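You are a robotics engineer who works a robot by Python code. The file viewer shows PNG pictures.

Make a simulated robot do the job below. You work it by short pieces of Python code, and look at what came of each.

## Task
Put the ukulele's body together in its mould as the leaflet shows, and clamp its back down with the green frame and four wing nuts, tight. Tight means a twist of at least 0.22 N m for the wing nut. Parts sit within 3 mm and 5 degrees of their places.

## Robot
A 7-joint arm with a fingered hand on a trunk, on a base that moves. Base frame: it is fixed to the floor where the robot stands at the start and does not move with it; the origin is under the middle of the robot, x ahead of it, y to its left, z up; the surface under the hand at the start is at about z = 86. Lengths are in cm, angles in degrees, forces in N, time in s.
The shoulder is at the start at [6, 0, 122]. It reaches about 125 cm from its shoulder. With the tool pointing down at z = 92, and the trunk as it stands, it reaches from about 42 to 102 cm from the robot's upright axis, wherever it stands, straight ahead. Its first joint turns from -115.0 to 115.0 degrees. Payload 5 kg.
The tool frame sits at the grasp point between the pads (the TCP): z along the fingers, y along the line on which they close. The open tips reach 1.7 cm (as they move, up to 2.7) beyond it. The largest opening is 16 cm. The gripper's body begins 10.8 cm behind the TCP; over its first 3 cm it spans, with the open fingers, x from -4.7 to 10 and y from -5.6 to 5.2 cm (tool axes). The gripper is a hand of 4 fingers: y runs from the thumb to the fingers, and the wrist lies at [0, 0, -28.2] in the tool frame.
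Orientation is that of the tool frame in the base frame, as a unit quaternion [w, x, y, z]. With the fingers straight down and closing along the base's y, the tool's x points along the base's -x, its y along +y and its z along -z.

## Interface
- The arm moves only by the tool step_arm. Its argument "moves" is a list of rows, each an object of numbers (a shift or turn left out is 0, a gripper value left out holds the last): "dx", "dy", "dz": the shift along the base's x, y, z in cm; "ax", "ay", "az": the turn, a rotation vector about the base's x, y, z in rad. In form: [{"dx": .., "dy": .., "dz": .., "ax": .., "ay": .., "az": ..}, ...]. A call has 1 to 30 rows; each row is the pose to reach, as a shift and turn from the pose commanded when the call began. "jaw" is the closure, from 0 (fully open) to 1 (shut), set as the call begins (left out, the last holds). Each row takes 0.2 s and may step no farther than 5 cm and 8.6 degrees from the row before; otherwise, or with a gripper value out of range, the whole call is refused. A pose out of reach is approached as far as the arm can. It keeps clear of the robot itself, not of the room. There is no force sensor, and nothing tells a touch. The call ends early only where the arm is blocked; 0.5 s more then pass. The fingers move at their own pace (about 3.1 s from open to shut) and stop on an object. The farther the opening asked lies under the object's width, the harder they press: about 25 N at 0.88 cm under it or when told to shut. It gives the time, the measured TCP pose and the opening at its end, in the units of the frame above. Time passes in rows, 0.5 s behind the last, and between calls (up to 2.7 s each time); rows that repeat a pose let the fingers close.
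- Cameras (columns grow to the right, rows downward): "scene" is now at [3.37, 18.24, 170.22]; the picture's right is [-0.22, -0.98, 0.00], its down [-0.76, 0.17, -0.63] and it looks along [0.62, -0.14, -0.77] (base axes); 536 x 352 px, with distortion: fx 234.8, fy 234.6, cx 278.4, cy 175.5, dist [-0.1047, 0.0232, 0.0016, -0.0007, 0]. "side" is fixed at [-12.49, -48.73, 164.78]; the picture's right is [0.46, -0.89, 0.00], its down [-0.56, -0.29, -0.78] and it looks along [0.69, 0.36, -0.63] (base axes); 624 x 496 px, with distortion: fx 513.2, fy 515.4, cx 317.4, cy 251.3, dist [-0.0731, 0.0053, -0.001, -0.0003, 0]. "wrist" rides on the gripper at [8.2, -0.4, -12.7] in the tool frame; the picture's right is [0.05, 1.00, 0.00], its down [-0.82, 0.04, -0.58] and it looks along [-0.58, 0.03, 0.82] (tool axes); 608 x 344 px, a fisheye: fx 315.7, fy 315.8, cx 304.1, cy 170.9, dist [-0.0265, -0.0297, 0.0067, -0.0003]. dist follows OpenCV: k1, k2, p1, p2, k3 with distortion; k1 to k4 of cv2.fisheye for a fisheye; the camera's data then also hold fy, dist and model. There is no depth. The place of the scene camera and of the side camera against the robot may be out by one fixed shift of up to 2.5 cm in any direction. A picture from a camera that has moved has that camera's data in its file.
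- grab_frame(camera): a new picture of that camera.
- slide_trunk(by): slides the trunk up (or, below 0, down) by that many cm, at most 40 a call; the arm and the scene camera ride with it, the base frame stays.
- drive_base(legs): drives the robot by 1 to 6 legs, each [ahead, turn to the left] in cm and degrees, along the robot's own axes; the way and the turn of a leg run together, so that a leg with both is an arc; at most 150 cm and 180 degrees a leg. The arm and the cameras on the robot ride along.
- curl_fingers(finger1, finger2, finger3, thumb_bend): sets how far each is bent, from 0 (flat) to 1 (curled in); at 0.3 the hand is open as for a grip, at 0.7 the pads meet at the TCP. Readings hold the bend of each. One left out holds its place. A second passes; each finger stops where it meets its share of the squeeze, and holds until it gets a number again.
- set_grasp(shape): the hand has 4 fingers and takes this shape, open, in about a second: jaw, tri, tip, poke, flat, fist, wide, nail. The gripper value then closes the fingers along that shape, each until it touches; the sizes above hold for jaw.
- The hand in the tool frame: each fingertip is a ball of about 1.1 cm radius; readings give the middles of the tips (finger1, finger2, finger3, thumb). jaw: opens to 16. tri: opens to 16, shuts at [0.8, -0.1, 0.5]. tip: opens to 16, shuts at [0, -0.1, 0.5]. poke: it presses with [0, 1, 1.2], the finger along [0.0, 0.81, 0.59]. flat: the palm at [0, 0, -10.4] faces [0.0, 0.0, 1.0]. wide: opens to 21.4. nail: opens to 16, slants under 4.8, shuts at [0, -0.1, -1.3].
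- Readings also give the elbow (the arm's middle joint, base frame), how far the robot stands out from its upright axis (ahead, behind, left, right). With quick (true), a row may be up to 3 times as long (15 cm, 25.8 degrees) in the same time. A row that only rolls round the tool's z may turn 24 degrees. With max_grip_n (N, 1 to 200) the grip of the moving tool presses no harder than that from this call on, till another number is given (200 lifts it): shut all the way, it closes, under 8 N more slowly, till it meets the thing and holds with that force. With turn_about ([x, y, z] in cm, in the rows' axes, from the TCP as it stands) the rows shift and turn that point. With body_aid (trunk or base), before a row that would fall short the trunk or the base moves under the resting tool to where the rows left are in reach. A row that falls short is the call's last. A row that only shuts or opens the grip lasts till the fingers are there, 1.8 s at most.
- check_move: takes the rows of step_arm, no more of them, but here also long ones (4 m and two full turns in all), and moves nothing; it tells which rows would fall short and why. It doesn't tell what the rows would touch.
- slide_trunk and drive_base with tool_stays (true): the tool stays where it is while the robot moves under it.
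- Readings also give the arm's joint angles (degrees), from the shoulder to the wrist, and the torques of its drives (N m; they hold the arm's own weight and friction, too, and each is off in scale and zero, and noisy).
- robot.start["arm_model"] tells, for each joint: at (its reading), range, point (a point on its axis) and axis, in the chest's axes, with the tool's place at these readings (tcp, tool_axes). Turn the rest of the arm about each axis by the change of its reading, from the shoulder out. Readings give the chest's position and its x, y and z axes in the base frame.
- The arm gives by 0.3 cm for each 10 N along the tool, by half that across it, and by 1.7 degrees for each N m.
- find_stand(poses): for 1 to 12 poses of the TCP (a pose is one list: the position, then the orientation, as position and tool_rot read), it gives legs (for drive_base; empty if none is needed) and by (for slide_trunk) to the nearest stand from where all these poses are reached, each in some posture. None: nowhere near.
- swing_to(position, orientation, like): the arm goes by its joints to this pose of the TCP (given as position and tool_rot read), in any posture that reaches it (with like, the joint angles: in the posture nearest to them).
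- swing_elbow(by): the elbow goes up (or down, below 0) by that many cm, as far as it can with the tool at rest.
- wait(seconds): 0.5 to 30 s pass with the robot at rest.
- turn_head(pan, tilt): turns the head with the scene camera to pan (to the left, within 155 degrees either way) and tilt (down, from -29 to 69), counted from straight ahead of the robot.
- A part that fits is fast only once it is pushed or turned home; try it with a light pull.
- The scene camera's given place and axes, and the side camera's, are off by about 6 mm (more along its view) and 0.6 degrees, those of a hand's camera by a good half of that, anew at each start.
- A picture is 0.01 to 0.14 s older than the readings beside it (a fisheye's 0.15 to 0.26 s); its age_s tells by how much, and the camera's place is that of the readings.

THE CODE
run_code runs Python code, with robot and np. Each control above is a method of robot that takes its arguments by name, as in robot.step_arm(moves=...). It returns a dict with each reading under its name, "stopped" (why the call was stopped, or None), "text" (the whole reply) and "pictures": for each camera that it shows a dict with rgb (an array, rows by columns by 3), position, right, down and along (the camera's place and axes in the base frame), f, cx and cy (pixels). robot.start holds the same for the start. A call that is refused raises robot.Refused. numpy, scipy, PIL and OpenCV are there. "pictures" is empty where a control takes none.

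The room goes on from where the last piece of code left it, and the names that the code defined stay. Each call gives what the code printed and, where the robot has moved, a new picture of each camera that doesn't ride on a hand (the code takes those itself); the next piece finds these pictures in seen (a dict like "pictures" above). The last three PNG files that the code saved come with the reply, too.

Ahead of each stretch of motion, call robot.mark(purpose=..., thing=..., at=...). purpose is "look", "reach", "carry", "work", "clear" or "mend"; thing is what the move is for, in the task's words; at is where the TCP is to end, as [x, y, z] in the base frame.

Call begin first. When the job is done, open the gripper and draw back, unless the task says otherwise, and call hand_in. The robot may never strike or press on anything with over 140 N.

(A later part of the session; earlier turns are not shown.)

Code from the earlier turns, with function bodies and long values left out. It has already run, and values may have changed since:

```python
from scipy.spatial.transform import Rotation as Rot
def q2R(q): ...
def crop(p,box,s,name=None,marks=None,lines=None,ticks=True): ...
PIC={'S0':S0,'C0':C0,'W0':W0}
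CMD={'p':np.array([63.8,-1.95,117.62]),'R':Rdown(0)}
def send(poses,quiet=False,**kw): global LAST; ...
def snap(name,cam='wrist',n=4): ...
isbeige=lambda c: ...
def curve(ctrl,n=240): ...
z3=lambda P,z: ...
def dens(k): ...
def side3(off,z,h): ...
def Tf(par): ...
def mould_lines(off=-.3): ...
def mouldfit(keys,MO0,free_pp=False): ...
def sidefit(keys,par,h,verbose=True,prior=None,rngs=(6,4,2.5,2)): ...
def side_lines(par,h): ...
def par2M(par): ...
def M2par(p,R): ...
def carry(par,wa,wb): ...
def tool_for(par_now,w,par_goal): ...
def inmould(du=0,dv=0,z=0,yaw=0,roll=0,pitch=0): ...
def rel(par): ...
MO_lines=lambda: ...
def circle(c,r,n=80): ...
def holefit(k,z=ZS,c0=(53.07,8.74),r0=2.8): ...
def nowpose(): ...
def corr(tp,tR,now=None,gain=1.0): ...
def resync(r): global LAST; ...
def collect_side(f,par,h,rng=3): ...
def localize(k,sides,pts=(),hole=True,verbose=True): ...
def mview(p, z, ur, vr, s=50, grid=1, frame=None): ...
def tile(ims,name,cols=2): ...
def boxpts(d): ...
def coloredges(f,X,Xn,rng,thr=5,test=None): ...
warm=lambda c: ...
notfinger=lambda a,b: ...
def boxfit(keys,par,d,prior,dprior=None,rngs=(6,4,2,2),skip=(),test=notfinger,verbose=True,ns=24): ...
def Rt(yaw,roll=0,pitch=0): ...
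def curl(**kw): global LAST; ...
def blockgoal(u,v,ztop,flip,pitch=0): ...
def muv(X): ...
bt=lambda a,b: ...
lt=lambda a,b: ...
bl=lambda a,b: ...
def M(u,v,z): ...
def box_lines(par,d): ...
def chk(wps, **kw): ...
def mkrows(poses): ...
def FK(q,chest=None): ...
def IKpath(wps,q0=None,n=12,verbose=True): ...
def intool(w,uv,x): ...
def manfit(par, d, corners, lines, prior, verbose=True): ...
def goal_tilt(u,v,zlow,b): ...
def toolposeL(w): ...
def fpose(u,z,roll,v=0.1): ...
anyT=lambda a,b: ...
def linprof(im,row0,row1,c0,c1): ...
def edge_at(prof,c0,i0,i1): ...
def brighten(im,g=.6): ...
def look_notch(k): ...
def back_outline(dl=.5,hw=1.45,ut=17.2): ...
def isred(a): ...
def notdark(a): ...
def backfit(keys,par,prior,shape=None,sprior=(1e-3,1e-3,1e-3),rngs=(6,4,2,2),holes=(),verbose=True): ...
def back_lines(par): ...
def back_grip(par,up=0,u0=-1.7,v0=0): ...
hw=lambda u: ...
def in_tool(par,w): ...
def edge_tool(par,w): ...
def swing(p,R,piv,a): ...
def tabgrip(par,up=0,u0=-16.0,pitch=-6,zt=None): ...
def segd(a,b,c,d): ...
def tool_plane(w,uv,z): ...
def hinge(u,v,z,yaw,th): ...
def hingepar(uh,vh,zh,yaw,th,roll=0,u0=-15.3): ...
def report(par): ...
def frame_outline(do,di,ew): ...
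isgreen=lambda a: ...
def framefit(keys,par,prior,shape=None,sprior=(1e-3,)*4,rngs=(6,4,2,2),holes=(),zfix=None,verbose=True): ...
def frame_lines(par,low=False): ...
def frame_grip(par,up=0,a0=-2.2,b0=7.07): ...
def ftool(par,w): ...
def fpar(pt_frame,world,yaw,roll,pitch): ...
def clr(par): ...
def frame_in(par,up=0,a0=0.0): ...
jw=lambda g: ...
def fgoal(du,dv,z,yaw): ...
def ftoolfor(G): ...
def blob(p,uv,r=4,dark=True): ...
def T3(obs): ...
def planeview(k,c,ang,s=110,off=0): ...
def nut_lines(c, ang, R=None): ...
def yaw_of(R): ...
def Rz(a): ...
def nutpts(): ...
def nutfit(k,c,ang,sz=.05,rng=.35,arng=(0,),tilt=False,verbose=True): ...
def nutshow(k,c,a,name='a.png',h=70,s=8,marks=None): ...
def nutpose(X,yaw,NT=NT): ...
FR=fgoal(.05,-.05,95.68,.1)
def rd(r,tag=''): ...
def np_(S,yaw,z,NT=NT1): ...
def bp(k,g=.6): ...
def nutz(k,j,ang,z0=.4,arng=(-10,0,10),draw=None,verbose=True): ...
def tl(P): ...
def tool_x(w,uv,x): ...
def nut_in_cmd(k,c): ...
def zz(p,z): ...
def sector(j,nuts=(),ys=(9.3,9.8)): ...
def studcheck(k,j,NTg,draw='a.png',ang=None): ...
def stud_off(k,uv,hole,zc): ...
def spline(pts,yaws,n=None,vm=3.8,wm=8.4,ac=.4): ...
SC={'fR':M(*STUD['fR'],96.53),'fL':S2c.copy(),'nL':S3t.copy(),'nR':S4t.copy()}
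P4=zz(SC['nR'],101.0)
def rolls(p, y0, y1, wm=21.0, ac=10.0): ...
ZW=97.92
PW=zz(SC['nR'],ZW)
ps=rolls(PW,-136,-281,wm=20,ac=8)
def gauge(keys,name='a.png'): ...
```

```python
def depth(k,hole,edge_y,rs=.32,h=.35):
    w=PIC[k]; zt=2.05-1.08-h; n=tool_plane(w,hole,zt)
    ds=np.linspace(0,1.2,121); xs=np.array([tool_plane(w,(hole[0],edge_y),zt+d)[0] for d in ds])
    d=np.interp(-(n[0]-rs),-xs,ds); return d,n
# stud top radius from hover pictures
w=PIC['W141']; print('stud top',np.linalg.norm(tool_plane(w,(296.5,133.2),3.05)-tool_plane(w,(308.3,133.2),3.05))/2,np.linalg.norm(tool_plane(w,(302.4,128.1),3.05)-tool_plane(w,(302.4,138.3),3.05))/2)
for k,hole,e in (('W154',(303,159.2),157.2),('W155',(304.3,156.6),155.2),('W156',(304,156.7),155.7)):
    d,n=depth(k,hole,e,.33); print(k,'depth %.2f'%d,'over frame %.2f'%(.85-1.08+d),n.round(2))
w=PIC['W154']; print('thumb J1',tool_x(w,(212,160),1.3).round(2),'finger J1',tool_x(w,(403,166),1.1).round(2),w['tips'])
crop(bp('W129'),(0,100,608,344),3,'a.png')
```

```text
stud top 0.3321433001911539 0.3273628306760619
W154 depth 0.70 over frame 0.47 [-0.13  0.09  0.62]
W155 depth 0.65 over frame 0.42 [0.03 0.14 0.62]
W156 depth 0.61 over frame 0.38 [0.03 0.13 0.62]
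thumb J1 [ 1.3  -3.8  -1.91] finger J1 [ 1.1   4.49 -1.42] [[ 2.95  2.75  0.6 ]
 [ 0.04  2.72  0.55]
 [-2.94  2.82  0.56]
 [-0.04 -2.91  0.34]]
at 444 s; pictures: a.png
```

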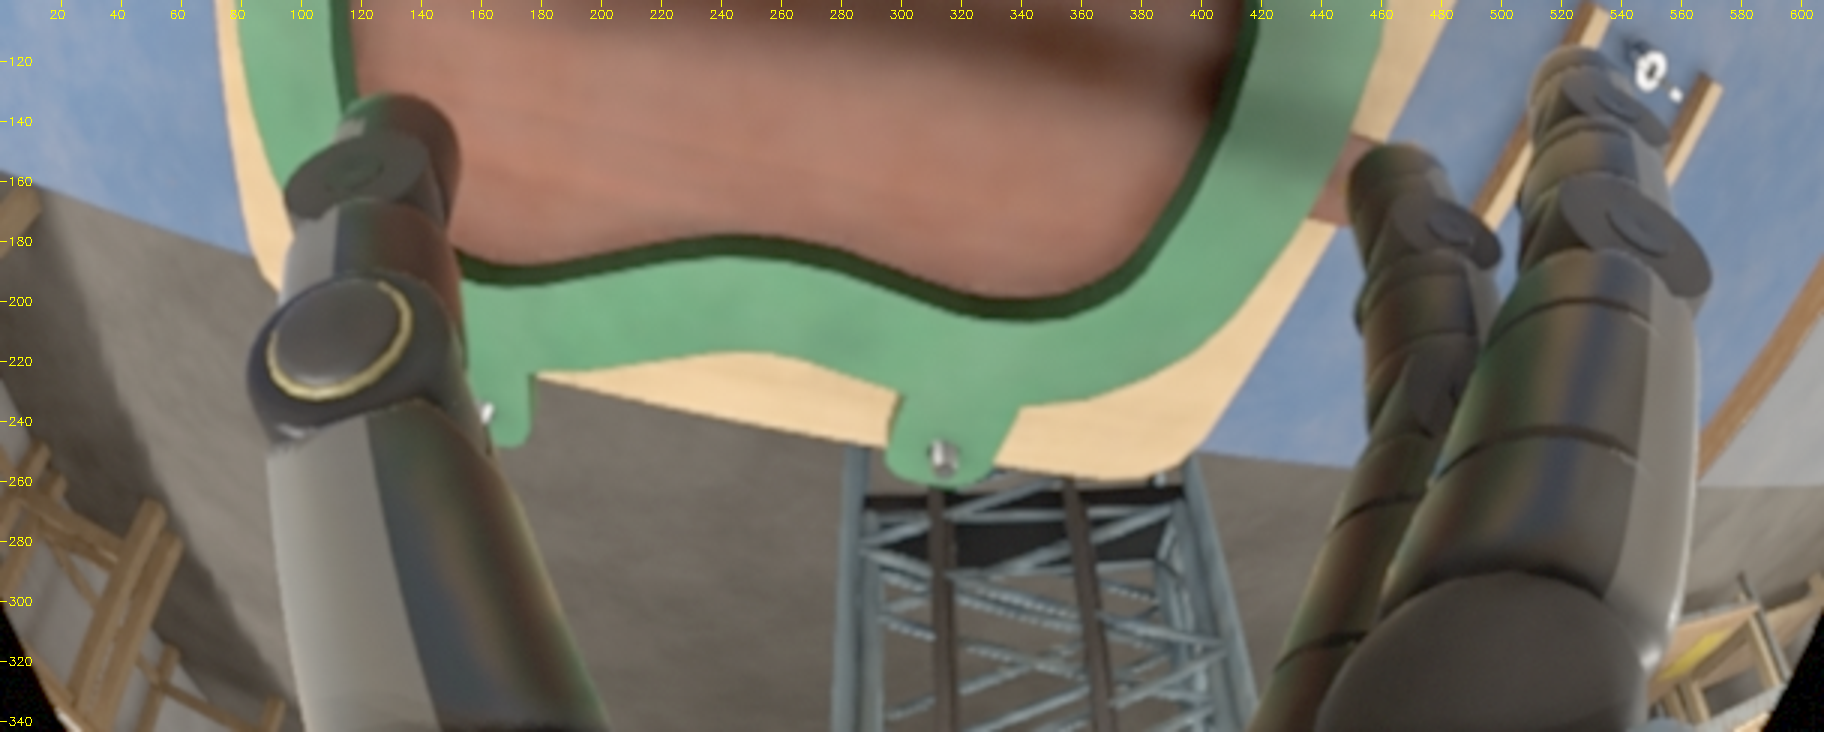

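```python
GO=5.0; TB=np.array([-.03,-(GO/2+1.22),0.])
def orb_pose(C,th,yaw,r,z=None,tb=TB):
    R=Rt(yaw); T=np.array([C[0]+r*np.cos(np.radians(th)),C[1]+r*np.sin(np.radians(th)),0.]); p=T-R@tb; p[2]=ZW if z is None else z; return p,R
def orbit(C,th0,dth,y0,y1,n,r=2.68,e=2.0):
    # n rows, eased over e rows at each end
    t=np.linspace(0,n,2001); tm=(t[1:]+t[:-1])/2; v=np.minimum(1,np.minimum(tm,n-tm)/e); s=np.r_[0,np.cumsum(v)]; s/=s[-1]
    f=np.interp(np.arange(1,n+1),t,s)
    return [orb_pose(C,th0-dth*x,y0+(y1-y0)*x,r) for x in f]
C=SC['nR']; y0=-281; th0=y0-90
pa,_=orb_pose(C,th0,y0,2.6)
pre=[(CMD['p']+(pa-CMD['p'])*f,Rt(y0)) for f in (.45,.9,1.)]
ps=pre+orbit(C,th0,540,y0,-101,24)
print(len(ps),robot.check_move(moves=mkrows(ps))['text'][:300])
print([round(np.hypot(*p[:2]),1) for p,R in ps])
print(max(np.linalg.norm(a[0]-b[0]) for a,b in zip(ps[1:],ps)),max(np.degrees(Rot.from_matrix(a[1]@b[1].T).magnitude()) for a,b in zip(ps[1:],ps)))
```

```text
27 would fall short: row 4, 5, 6, 7, 8, 9, 10, 11, 12, 13, 14 (row 4: joint 4 at its end (1 is at the shoulder); short by 0.6 cm and 2.0 degrees; another posture of the arm reaches the last pose; with body_aid the robot looks for a place from which the rows are in reach)
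fingertips at the last pose, as
[np.float64(41.8), np.float64(41.4), np.float64(41.3), np.float64(41.1), np.float64(40.5), np.float64(39.4), np.float64(38.3), np.float64(37.3), np.float64(36.6), np.float64(36.4), np.float64(36.7), np.float64(37.5), np.float64(38.8), np.float64(40.3), np.float64(41.9), np.float64(43.4), np.float64(44.5), np.float64(45.2), np.float64(45.5), np.float64(45.3), np.float64(44.7), np.float64(44.0), np.float64(43.3), np.float64(42.9), np.float64(42.8), np.float64(43.1), np.float64(43.3)]
1.6562161887655604 8.18181520661268
at 444 s; pictures: scene, side
```

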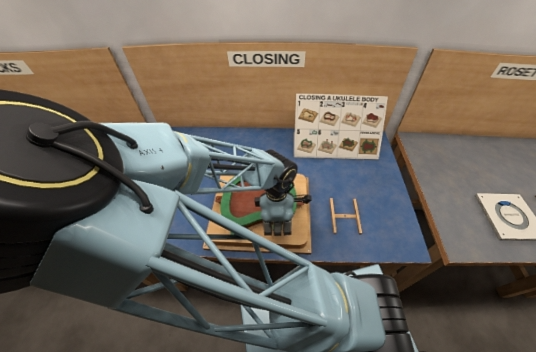

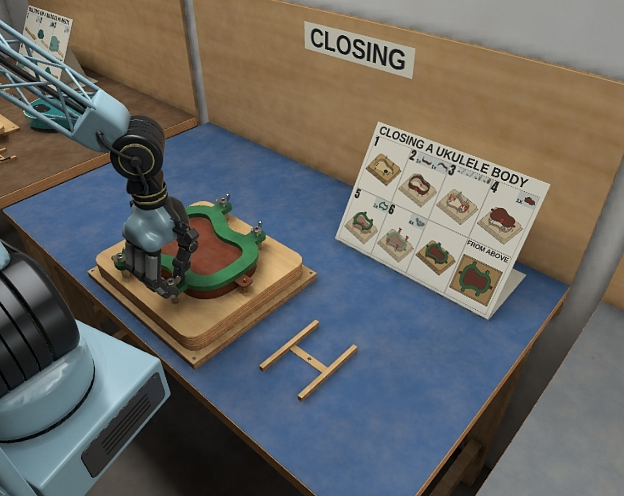

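```python
y0=-101; th0=y0-90
ps0=[(PW,Rt(-281))]+rolls(PW,-281,y0,wm=21,ac=8)
pa,_=orb_pose(C,th0,y0,2.65)
ps=ps0+[(PW+(pa-PW)*f,Rt(y0)) for f in (.5,1.)]+orbit(C,th0,360,y0,y0,14)
rr=robot.check_move(moves=mkrows(ps)); print(len(ps),rr['text'][:300])
assert 'every row' in rr['text'] and len(ps)<=30
r=send(ps+[ps[-1]]*min(1,30-len(ps)),jaw=1-GO/16)
snap('W157','wrist')
nutz('W157','nR',-191-34,z0=.25,arng=np.arange(-20,21,10),draw='a.png')
crop(bp('W157'),(200,100,400,240),7,'b.png')
```

```text
29 every row is in reach
fingertips at the last pose, as now bent (base frame): [[44.6, 11.7, 97.3], [44.2, 8.7, 97.2], [43.3, 5.8, 97.3], [40.3, 9.5, 97.5]]
t 451.1 pos [42.29  9.02 97.86] err [-0.01 -0.03 -0.06] roterr [-0.16  0.02  0.13] gap 5.1 stopped None
   q [-49.2, 21.4, -38.6, 144.6, 36.0, 22.4, -10.1] tau [0.75, -25.55, -2.54, -6.38, 0.2, -0.18, -0.02]
   tips [[2.97, 3.55, 0.61], [0.03, 3.44, 0.79], [-3.0, 3.57, 0.62], [-0.08, -4.01, 0.43]] bend [0.58, 0.58, 0.57, 0.57]
[ 0.06 -0.2   4.13 -0.05 -0.14 -0.31] [0.93 2.33 1.73 1.16] [('W157', 70, 0.37)]
W157 nut [-7.46 11.34 96.07] ang -200.7 tilt [] in tool [ 0.14 -0.95  1.79] rel ang 80.4 score 0.556
W157 nut underside over frame 0.28 lateral [-0.1   0.03] wing angle -200.7 tool over frame 2.03
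at 451 s; pictures: scene, side, a.png, b.png
```

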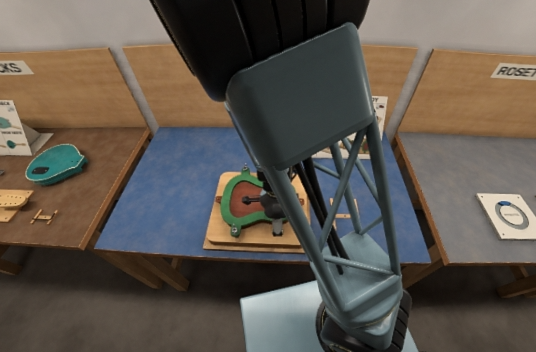

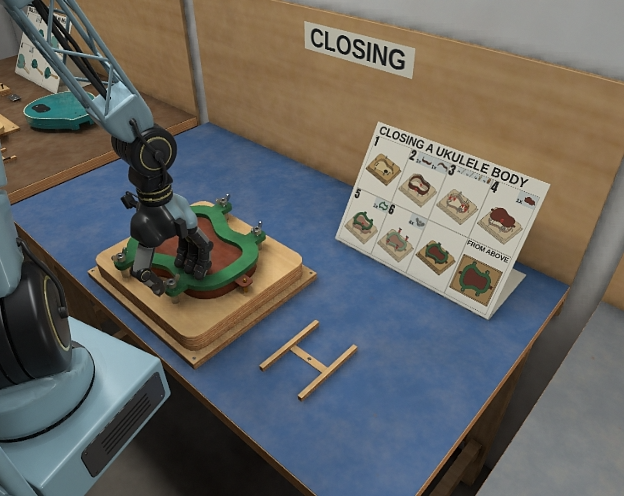

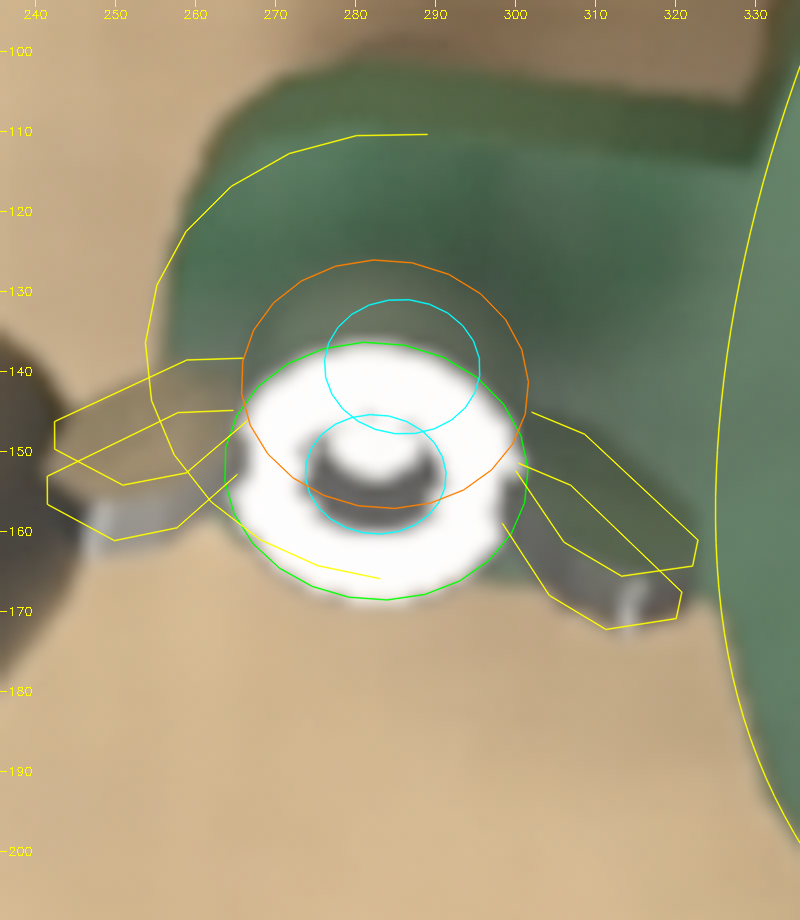

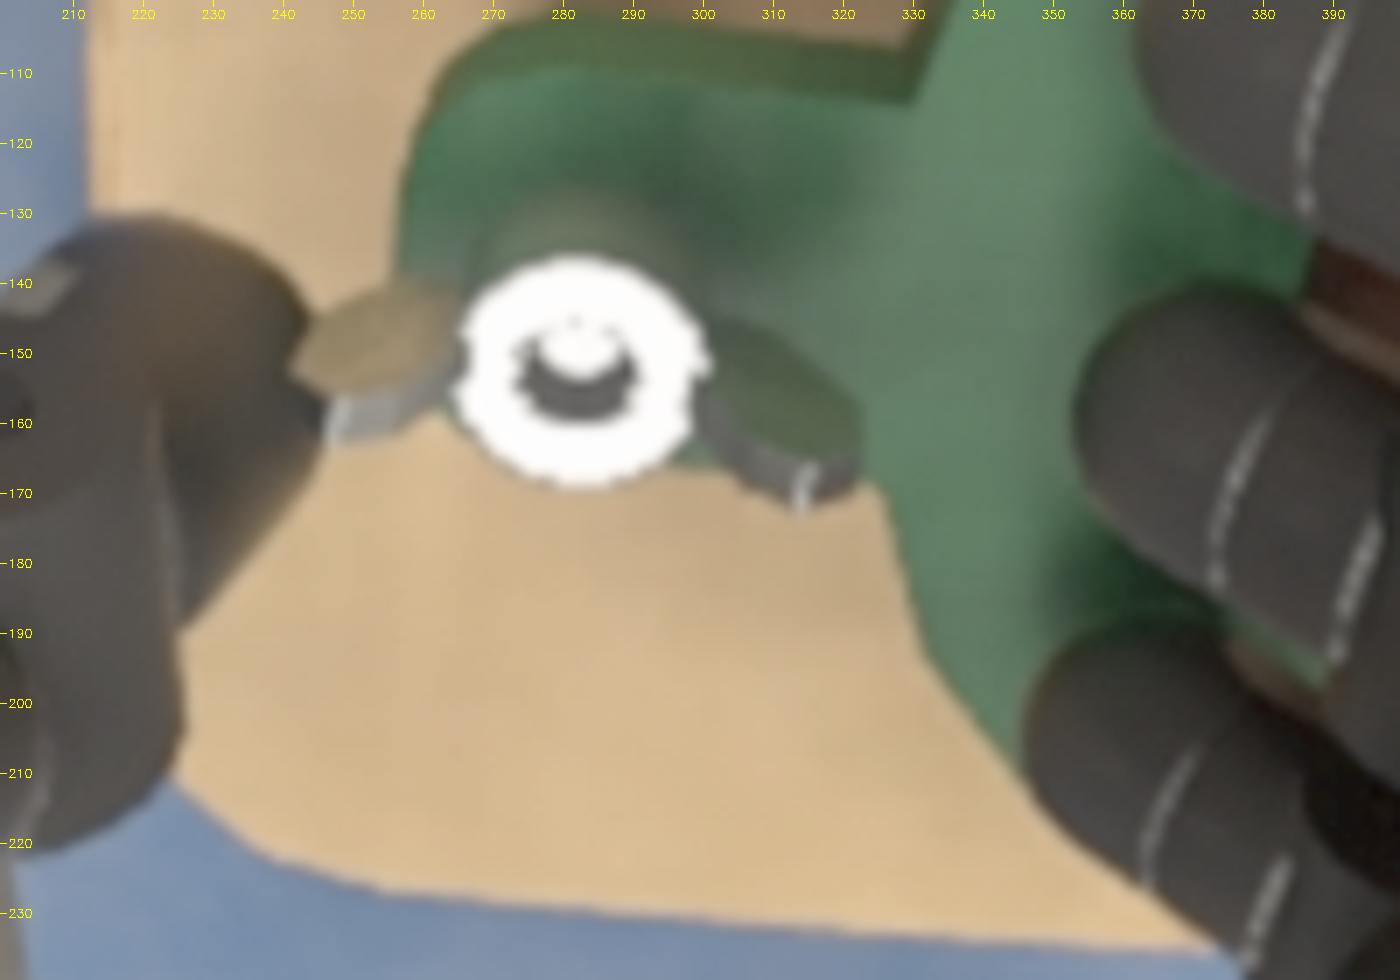

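```python
TB=np.array([-.06,-3.98,0.])
def orbit(C,th0,dth,y0,y1,n,r=2.52,e=2.0,tb=None):
    t=np.linspace(0,n,2001); tm=(t[1:]+t[:-1])/2; v=np.minimum(1,np.minimum(tm,n-tm)/e); s=np.r_[0,np.cumsum(v)]; s/=s[-1]
    f=np.interp(np.arange(1,n+1),t,s)
    return [orb_pose(C,th0-dth*x,y0+(y1-y0)*x,r,tb=TB if tb is None else tb) for x in f]
ps=[orb_pose(C,-191+22,-101,2.55,tb=TB)]+orbit(C,-191+22,360+22-30,-101,-71,15)
rr=robot.check_move(moves=mkrows(ps)); print(len(ps),rr['text'][:100])
assert 'every row' in rr['text']
r=send(ps+[ps[-1]])
snap('W158','wrist')
nutz('W158','nR',-161-34,z0=.15,arng=np.arange(-20,21,10),draw='a.png')
crop(bp('W158',1.),(240,120,330,190),16,'b.png')
```

```text
16 every row is in reach
fingertips at the last pose, as now bent (base frame): [[45.0, 13.8, 97.3], [4
t 455.0 pos [42.63  9.76 97.92] err [-0.    0.01  0.  ] roterr [-0.16 -0.03  0.12] gap 5.13 stopped None
   q [-43.0, 19.8, -30.6, 144.0, 28.1, 21.0, -31.4] tau [1.24, -26.37, -2.69, -7.69, 0.05, -0.25, 0.07]
   tips [[2.97, 3.55, 0.61], [0.03, 3.44, 0.79], [-3.0, 3.57, 0.62], [0.02, -4.06, 0.56]] bend [0.58, 0.58, 0.57, 0.57]
[-0.11 -0.09  4.06 -0.24 -0.41 -0.12] [0.93 2.33 1.73 1.16] [('W158', 117, 0.36)]
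W158 nut [-7.61 11.51 95.88] ang -191.3 tilt [] in tool [-0.08 -1.36  2.1 ] rel ang 59.7 score 0.532
W158 nut underside over frame 0.12 lateral [-0.14 -0.03] wing angle -191.3 tool over frame 2.26
at 455 s; pictures: scene, side, a.png, b.png
```

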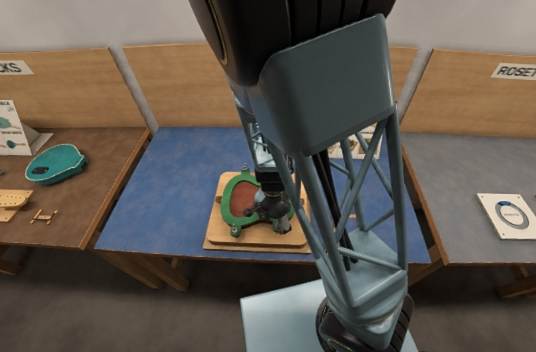

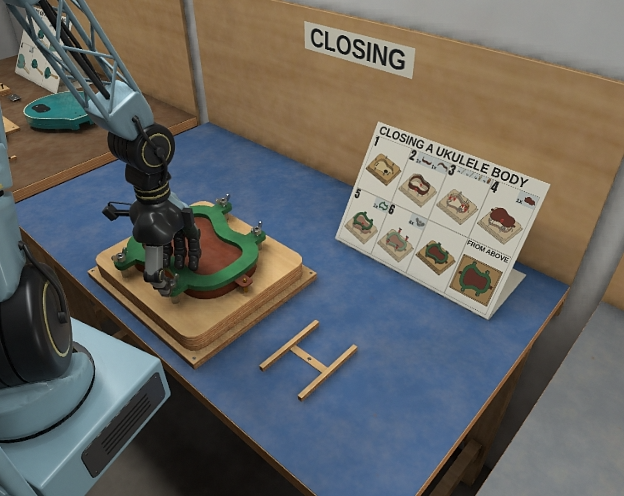

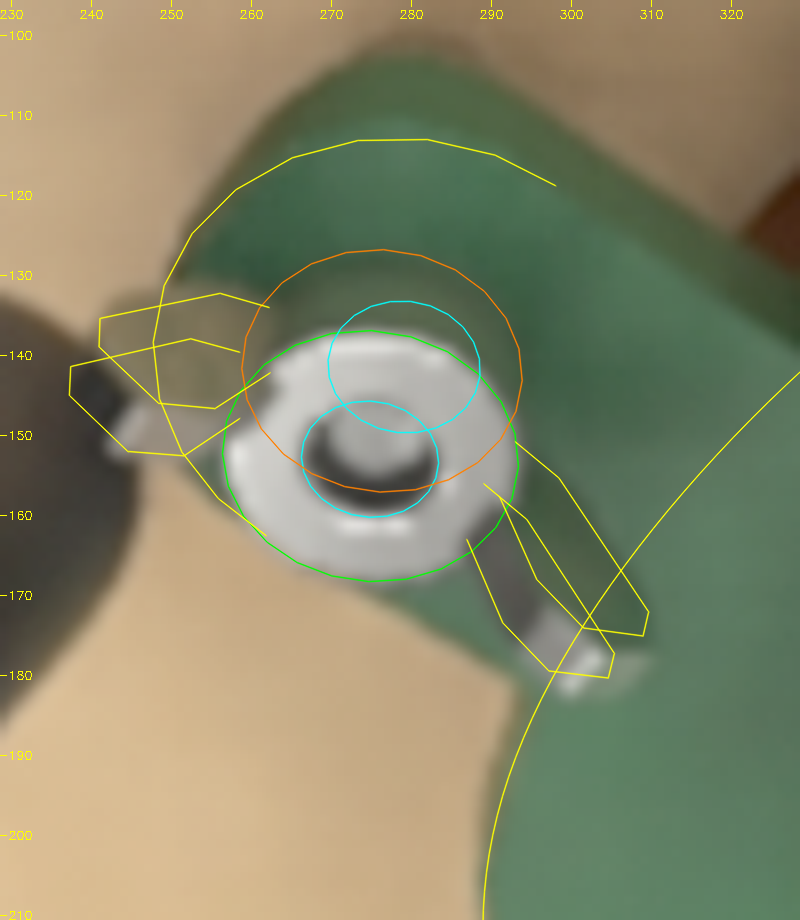

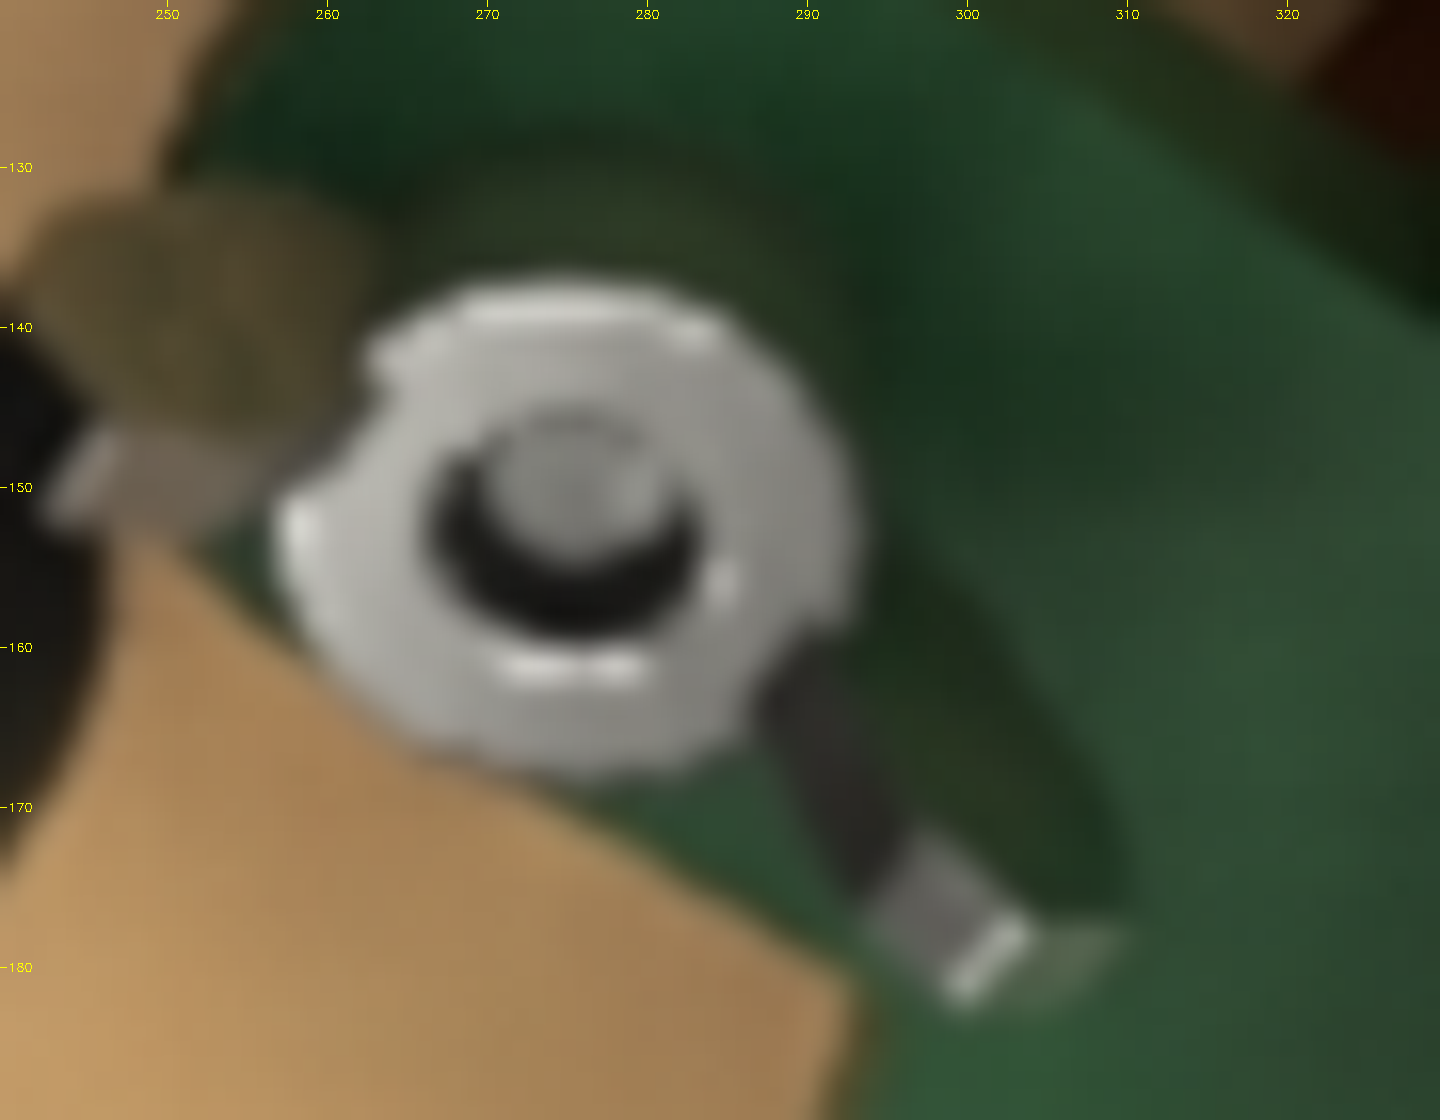

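```python
print(depth('W158',(274.8,152.7),154.75,.33,h=.1))
def steps(PW,y,ylim,step=30,thr=.17,first=None,**kw):
    while y-step>=ylim-1e-6:
        ps=(first or [])+[(PW,Rt(y-step*f)) for f in ((.5,1.) if step>20 else (1.,))]
        r=send(ps,quiet=True,**kw); y-=step; first=None; kw={}
        print('t',r['t'],'yaw',y,'tq5-7',r['joint torques'][4:],'gap',r['finger_gap'],'tips',r['fingertips'][1],r['fingertips'][3],'yawerr %.2f'%((yaw_of(q2R(r['tool_rot']))-y+180)%360-180),r['stopped'])
        if r['joint torques'][6]>thr or r['stopped']: break
    return y
p0=CMD['p'].copy()
first=[(p0+(PW-p0)*f,Rt(-71+d)) for f,d in ((.4,5),(.8,8),(1,8),(1,0))]
y=steps(PW,-71,-281,first=first,jaw=1-1.3/16,max_grip_n=15)
snap('W159','wrist')
nutz('W159','nR',y+52,z0=.05,arng=np.arange(-10,11,10),draw='a.png')
crop(bp('W159',1.),(260,120,350,200),14,'b.png')
```

```text
(np.float64(0.3255792338334227), array([ 0.03, -1.34,  0.87]))
t 456.7 yaw -101 tq5-7 [0.02, 0.69, 0.05] gap 2.07 tips [0.0, 1.54, 0.54] [-0.02, -2.08, 0.07] yawerr -0.45 None
t 457.6 yaw -131 tq5-7 [0.24, 1.02, -0.22] gap 1.24 tips [0.01, 1.45, 0.82] [0.05, -2.02, 0.19] yawerr 0.03 None
t 458.5 yaw -161 tq5-7 [0.51, 0.54, 0.08] gap 1.41 tips [0.01, 1.45, 0.82] [-0.02, -2.45, 0.34] yawerr -0.25 None
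t 459.4 yaw -191 tq5-7 [0.46, 0.33, 0.05] gap 1.35 tips [0.01, 1.45, 0.82] [-0.02, -2.45, 0.34] yawerr -0.25 None
t 460.5 yaw -221 tq5-7 [0.56, -0.13, -0.02] gap 1.5 tips [-0.03, 1.6, 0.79] [-0.02, -2.45, 0.34] yawerr -0.11 None
t 461.4 yaw -251 tq5-7 [0.88, -0.59, 0.19] gap 1.41 tips [-0.02, 1.57, 0.8] [-0.02, -2.45, 0.34] yawerr -0.04 None
[-0.38 -0.15  4.34 -2.24 -0.17  0.31] [0.93 2.33 1.73 1.16] [('W159', 144, 0.4)]
W159 nut [-7.59 11.62 96.16] ang -199.2 tilt [] in tool [ 0.1  -0.1   2.01] rel ang 52.0 score 0.543
W159 nut underside over frame -0.14 lateral [-0.13 -0.05] wing angle -199.2 tool over frame 2.05
at 461 s; pictures: scene, side, a.png, b.png
```

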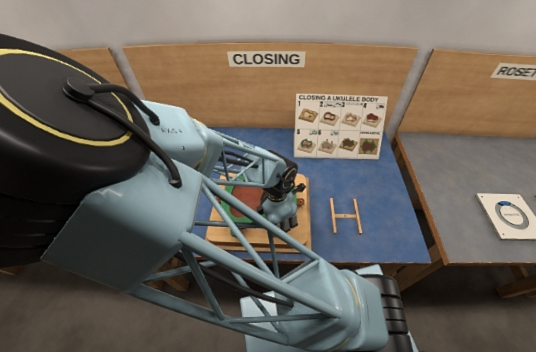

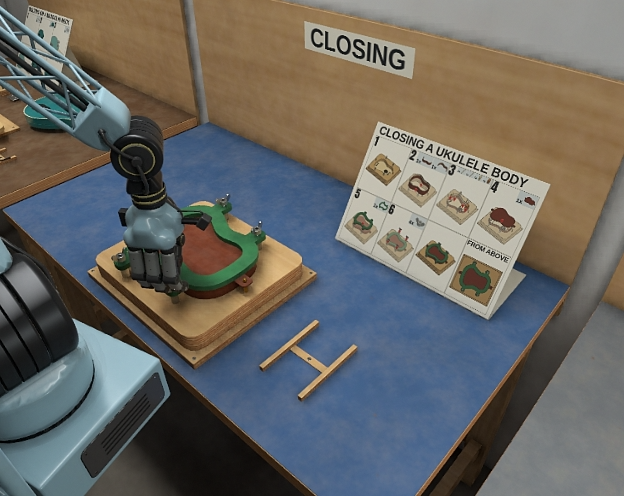

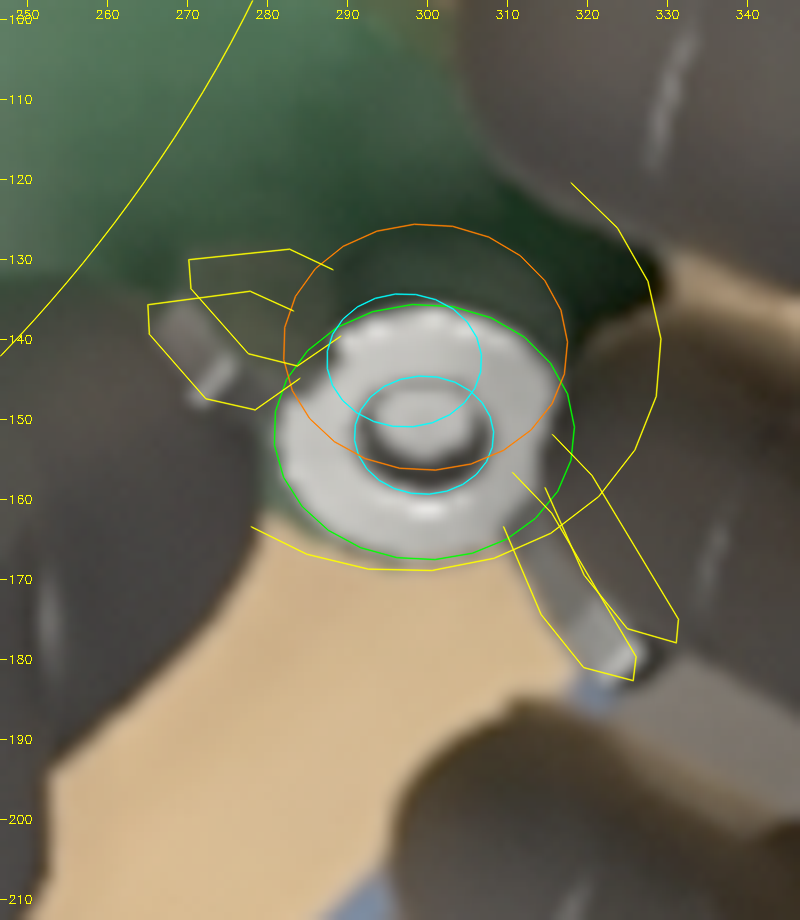

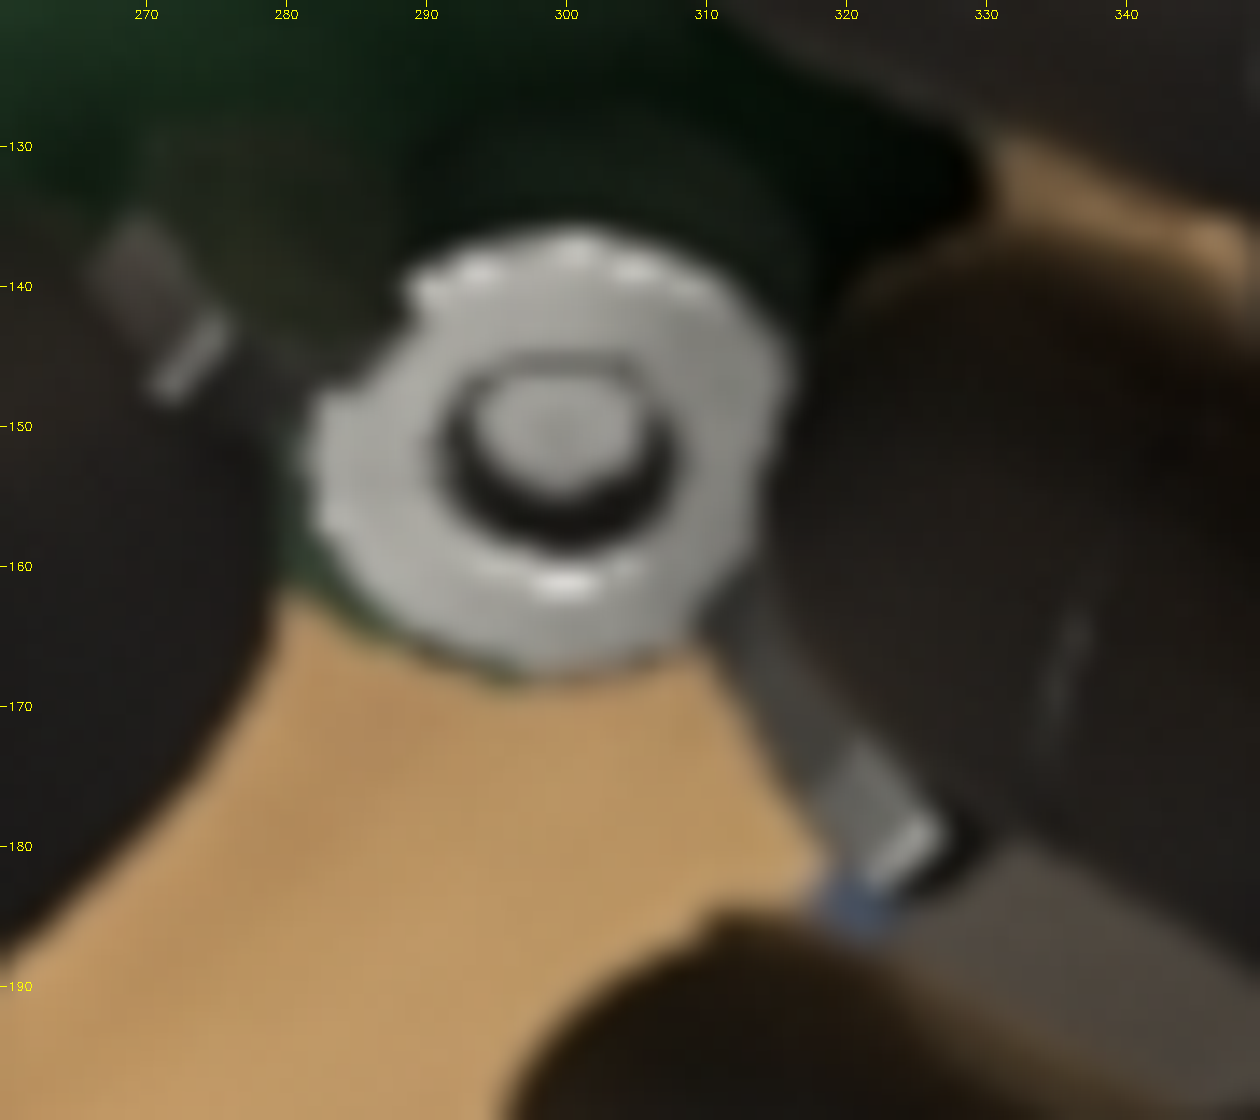

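```python
g=robot.grab_frame(camera='wrist'); print(g.keys() if isinstance(g,dict) else type(g))
def tq(n=8):
    T=[]
    for i in range(n):
        g=robot.grab_frame(camera='side')
        if 'joint torques' not in g: return None
        T.append(g['joint torques'])
    T=np.array(T); print('tq7',T[:,6],'mean',T.mean(0).round(2),'t',g['t']); return T[:,6].mean()
print(tq())
print(depth('W159',(299.6,152),154.9,.33,h=0))
crop(bp('W159'),(0,0,608,344),3,'c.png',lines=frame_lines(FR))
snap('D159','side'); a=crop(bp('D159'),(100,180,300,320),5); b=crop(bp('D134'),(100,180,300,320),5); tile([a,b],'a.png',cols=1)
```

```text
dict_keys(['stopped', 'text', 'taken', 'pictures'])
None
(np.float64(0.24699738861316872), array([ 0.07, -0.09,  0.97]))
at 461 s; pictures: c.png, a.png
```

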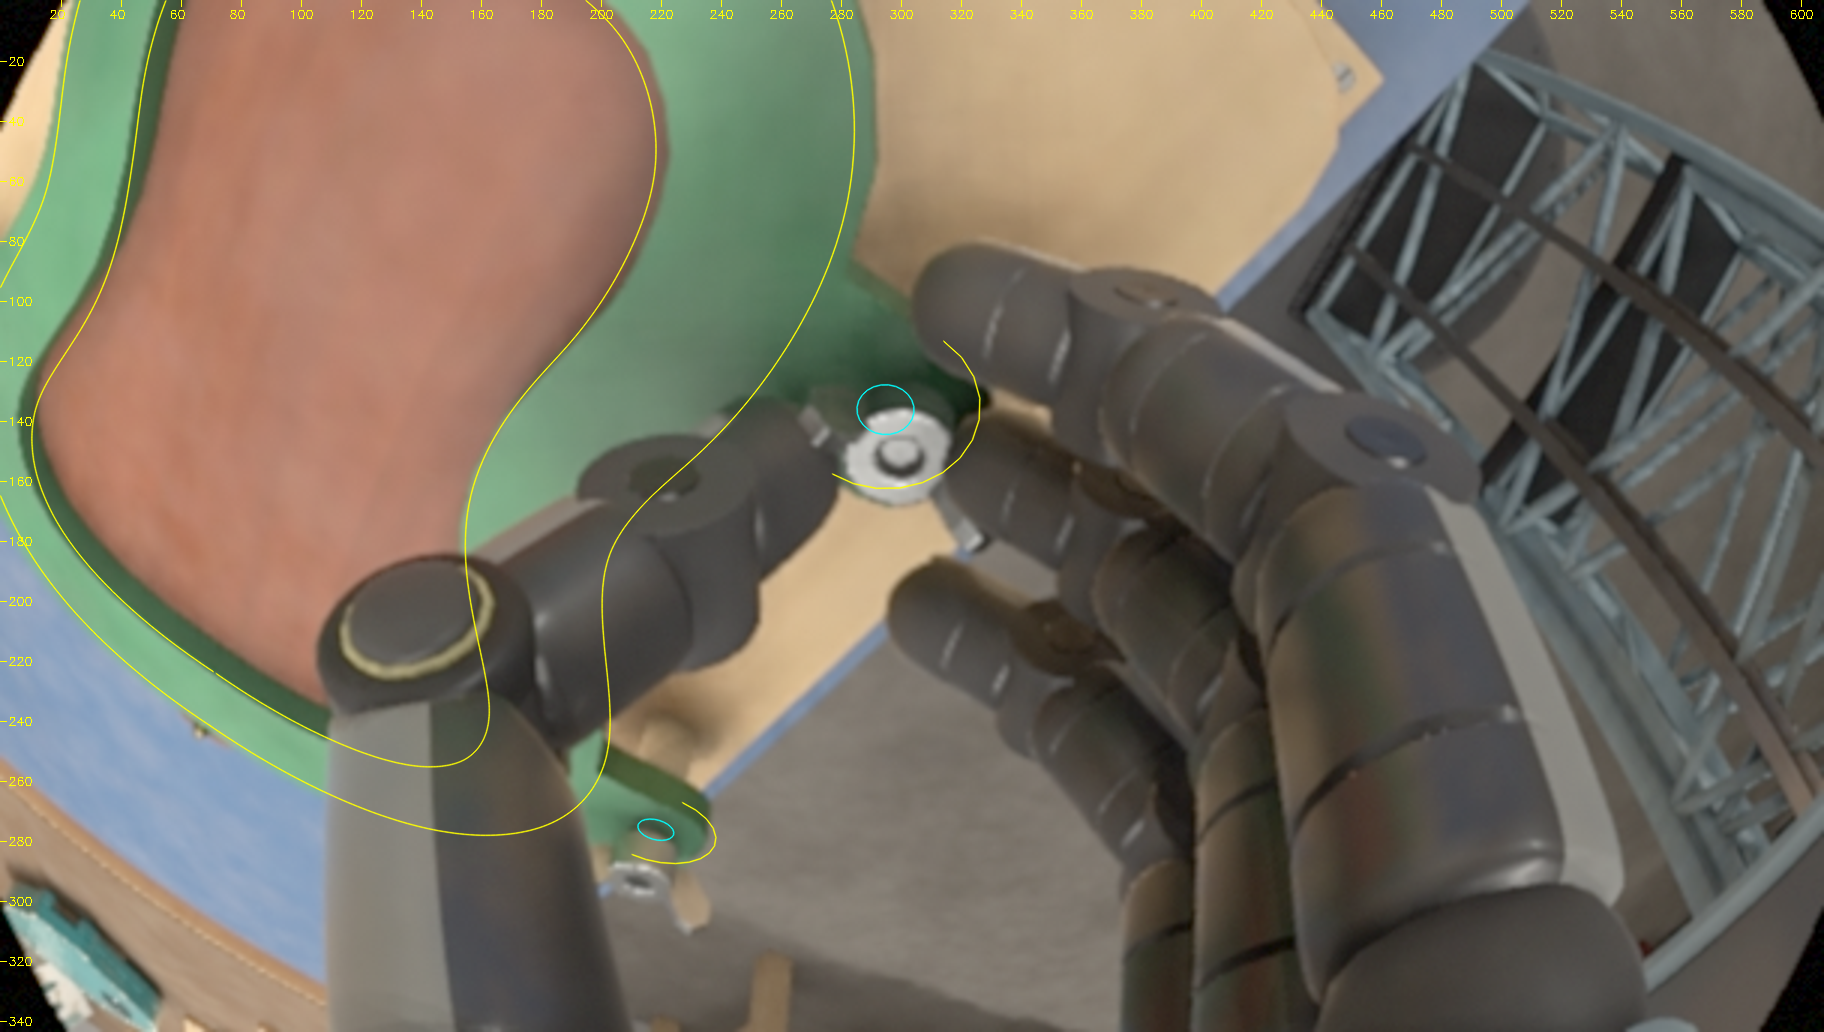

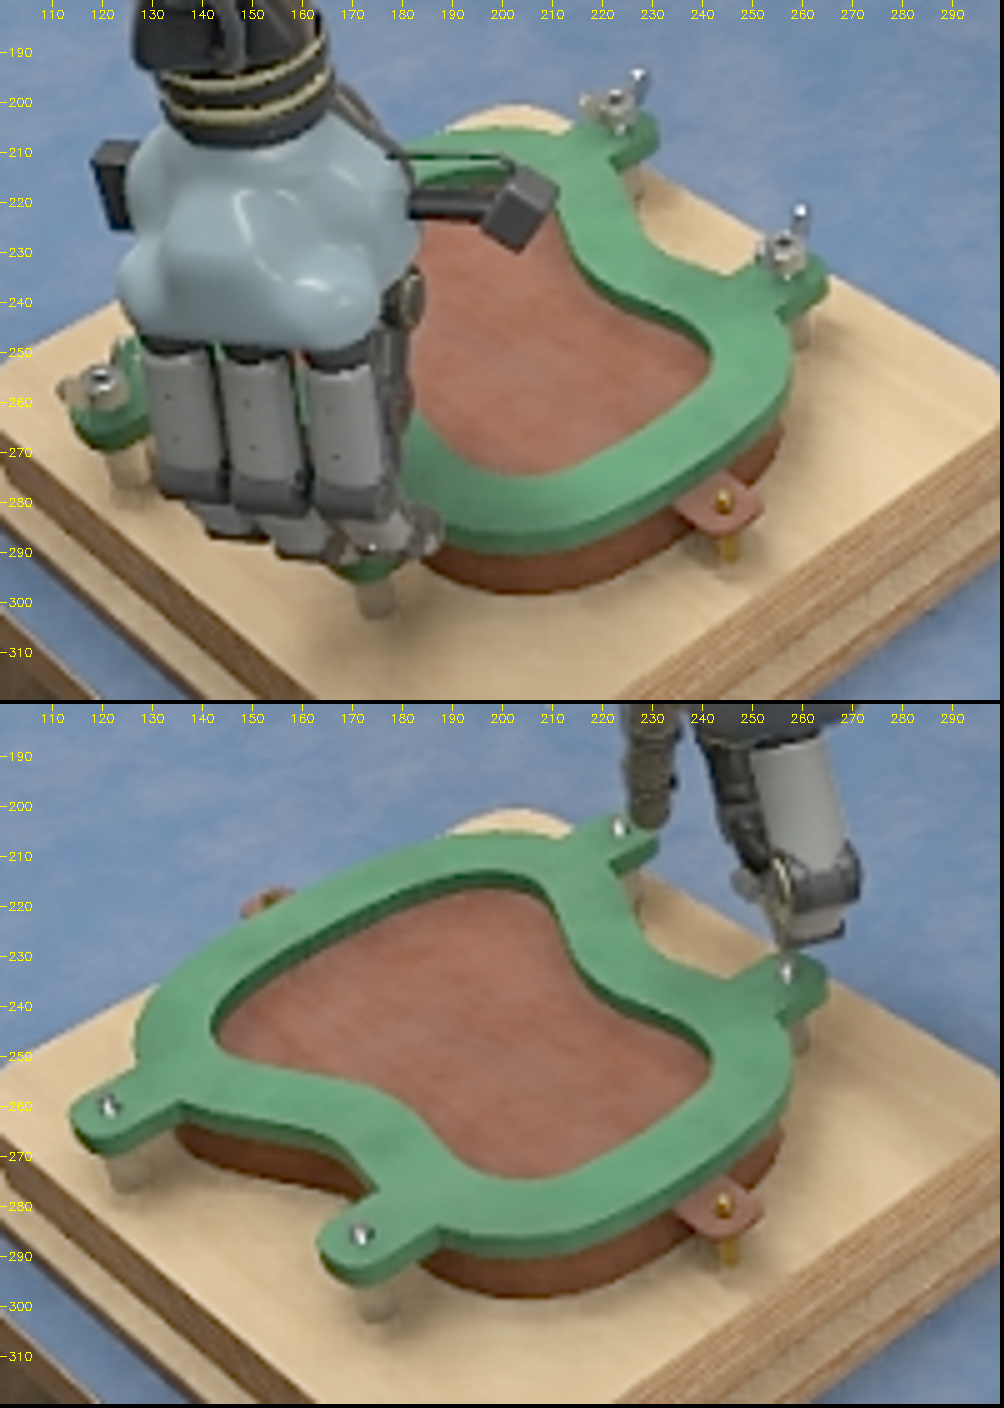

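```python
y=steps(PW,y,-311,step=15,thr=.38)
r=robot.wait(seconds=.5); LAST=r; print(r['joint torques'],r['joint angles'])
snap('W160','wrist')
nutz('W160','nR',y+52,z0=.0,arng=np.arange(-10,11,10),draw='a.png')
crop(bp('W160',1.),(260,120,350,200),14,'b.png')
```

```text
t 462.1 yaw -266 tq5-7 [0.6, -0.97, 0.09] gap 1.4 tips [0.03, 1.59, 0.87] [-0.02, -2.45, 0.34] yawerr 0.05 None
t 462.8 yaw -281 tq5-7 [0.59, -1.33, -0.01] gap 1.44 tips [0.03, 1.59, 0.87] [0.06, -2.53, 0.34] yawerr 0.13 None
t 463.5 yaw -296 tq5-7 [0.09, -1.49, 0.06] gap 1.5 tips [0.03, 1.59, 0.87] [-0.01, -2.67, 0.31] yawerr 0.01 None
t 464.2 yaw -311 tq5-7 [-0.04, -1.42, 0.1] gap 1.29 tips [0.03, 1.59, 0.87] [-0.03, -2.36, 0.31] yawerr 0.03 None
[1.66, -27.3, -10.79, -6.04, 0.3, -1.28, -0.01] [-80.1, 48.6, -78.1, 145.9, 71.6, 50.6, 166.6]
[ 0.13 -0.1   4.17 -0.11 -0.41  0.31] [0.93 2.33 1.73 1.16] [('W160', 169, 0.45)]
W160 nut [-7.4  11.44 95.89] ang -258.6 tilt [] in tool [ 0.01 -0.13  2.13] rel ang 52.4 score 0.559
W160 nut underside over frame -0.15 lateral [-0.05  0.04] wing angle -258.6 tool over frame 2.13
at 465 s; pictures: scene, side, a.png, b.png
```

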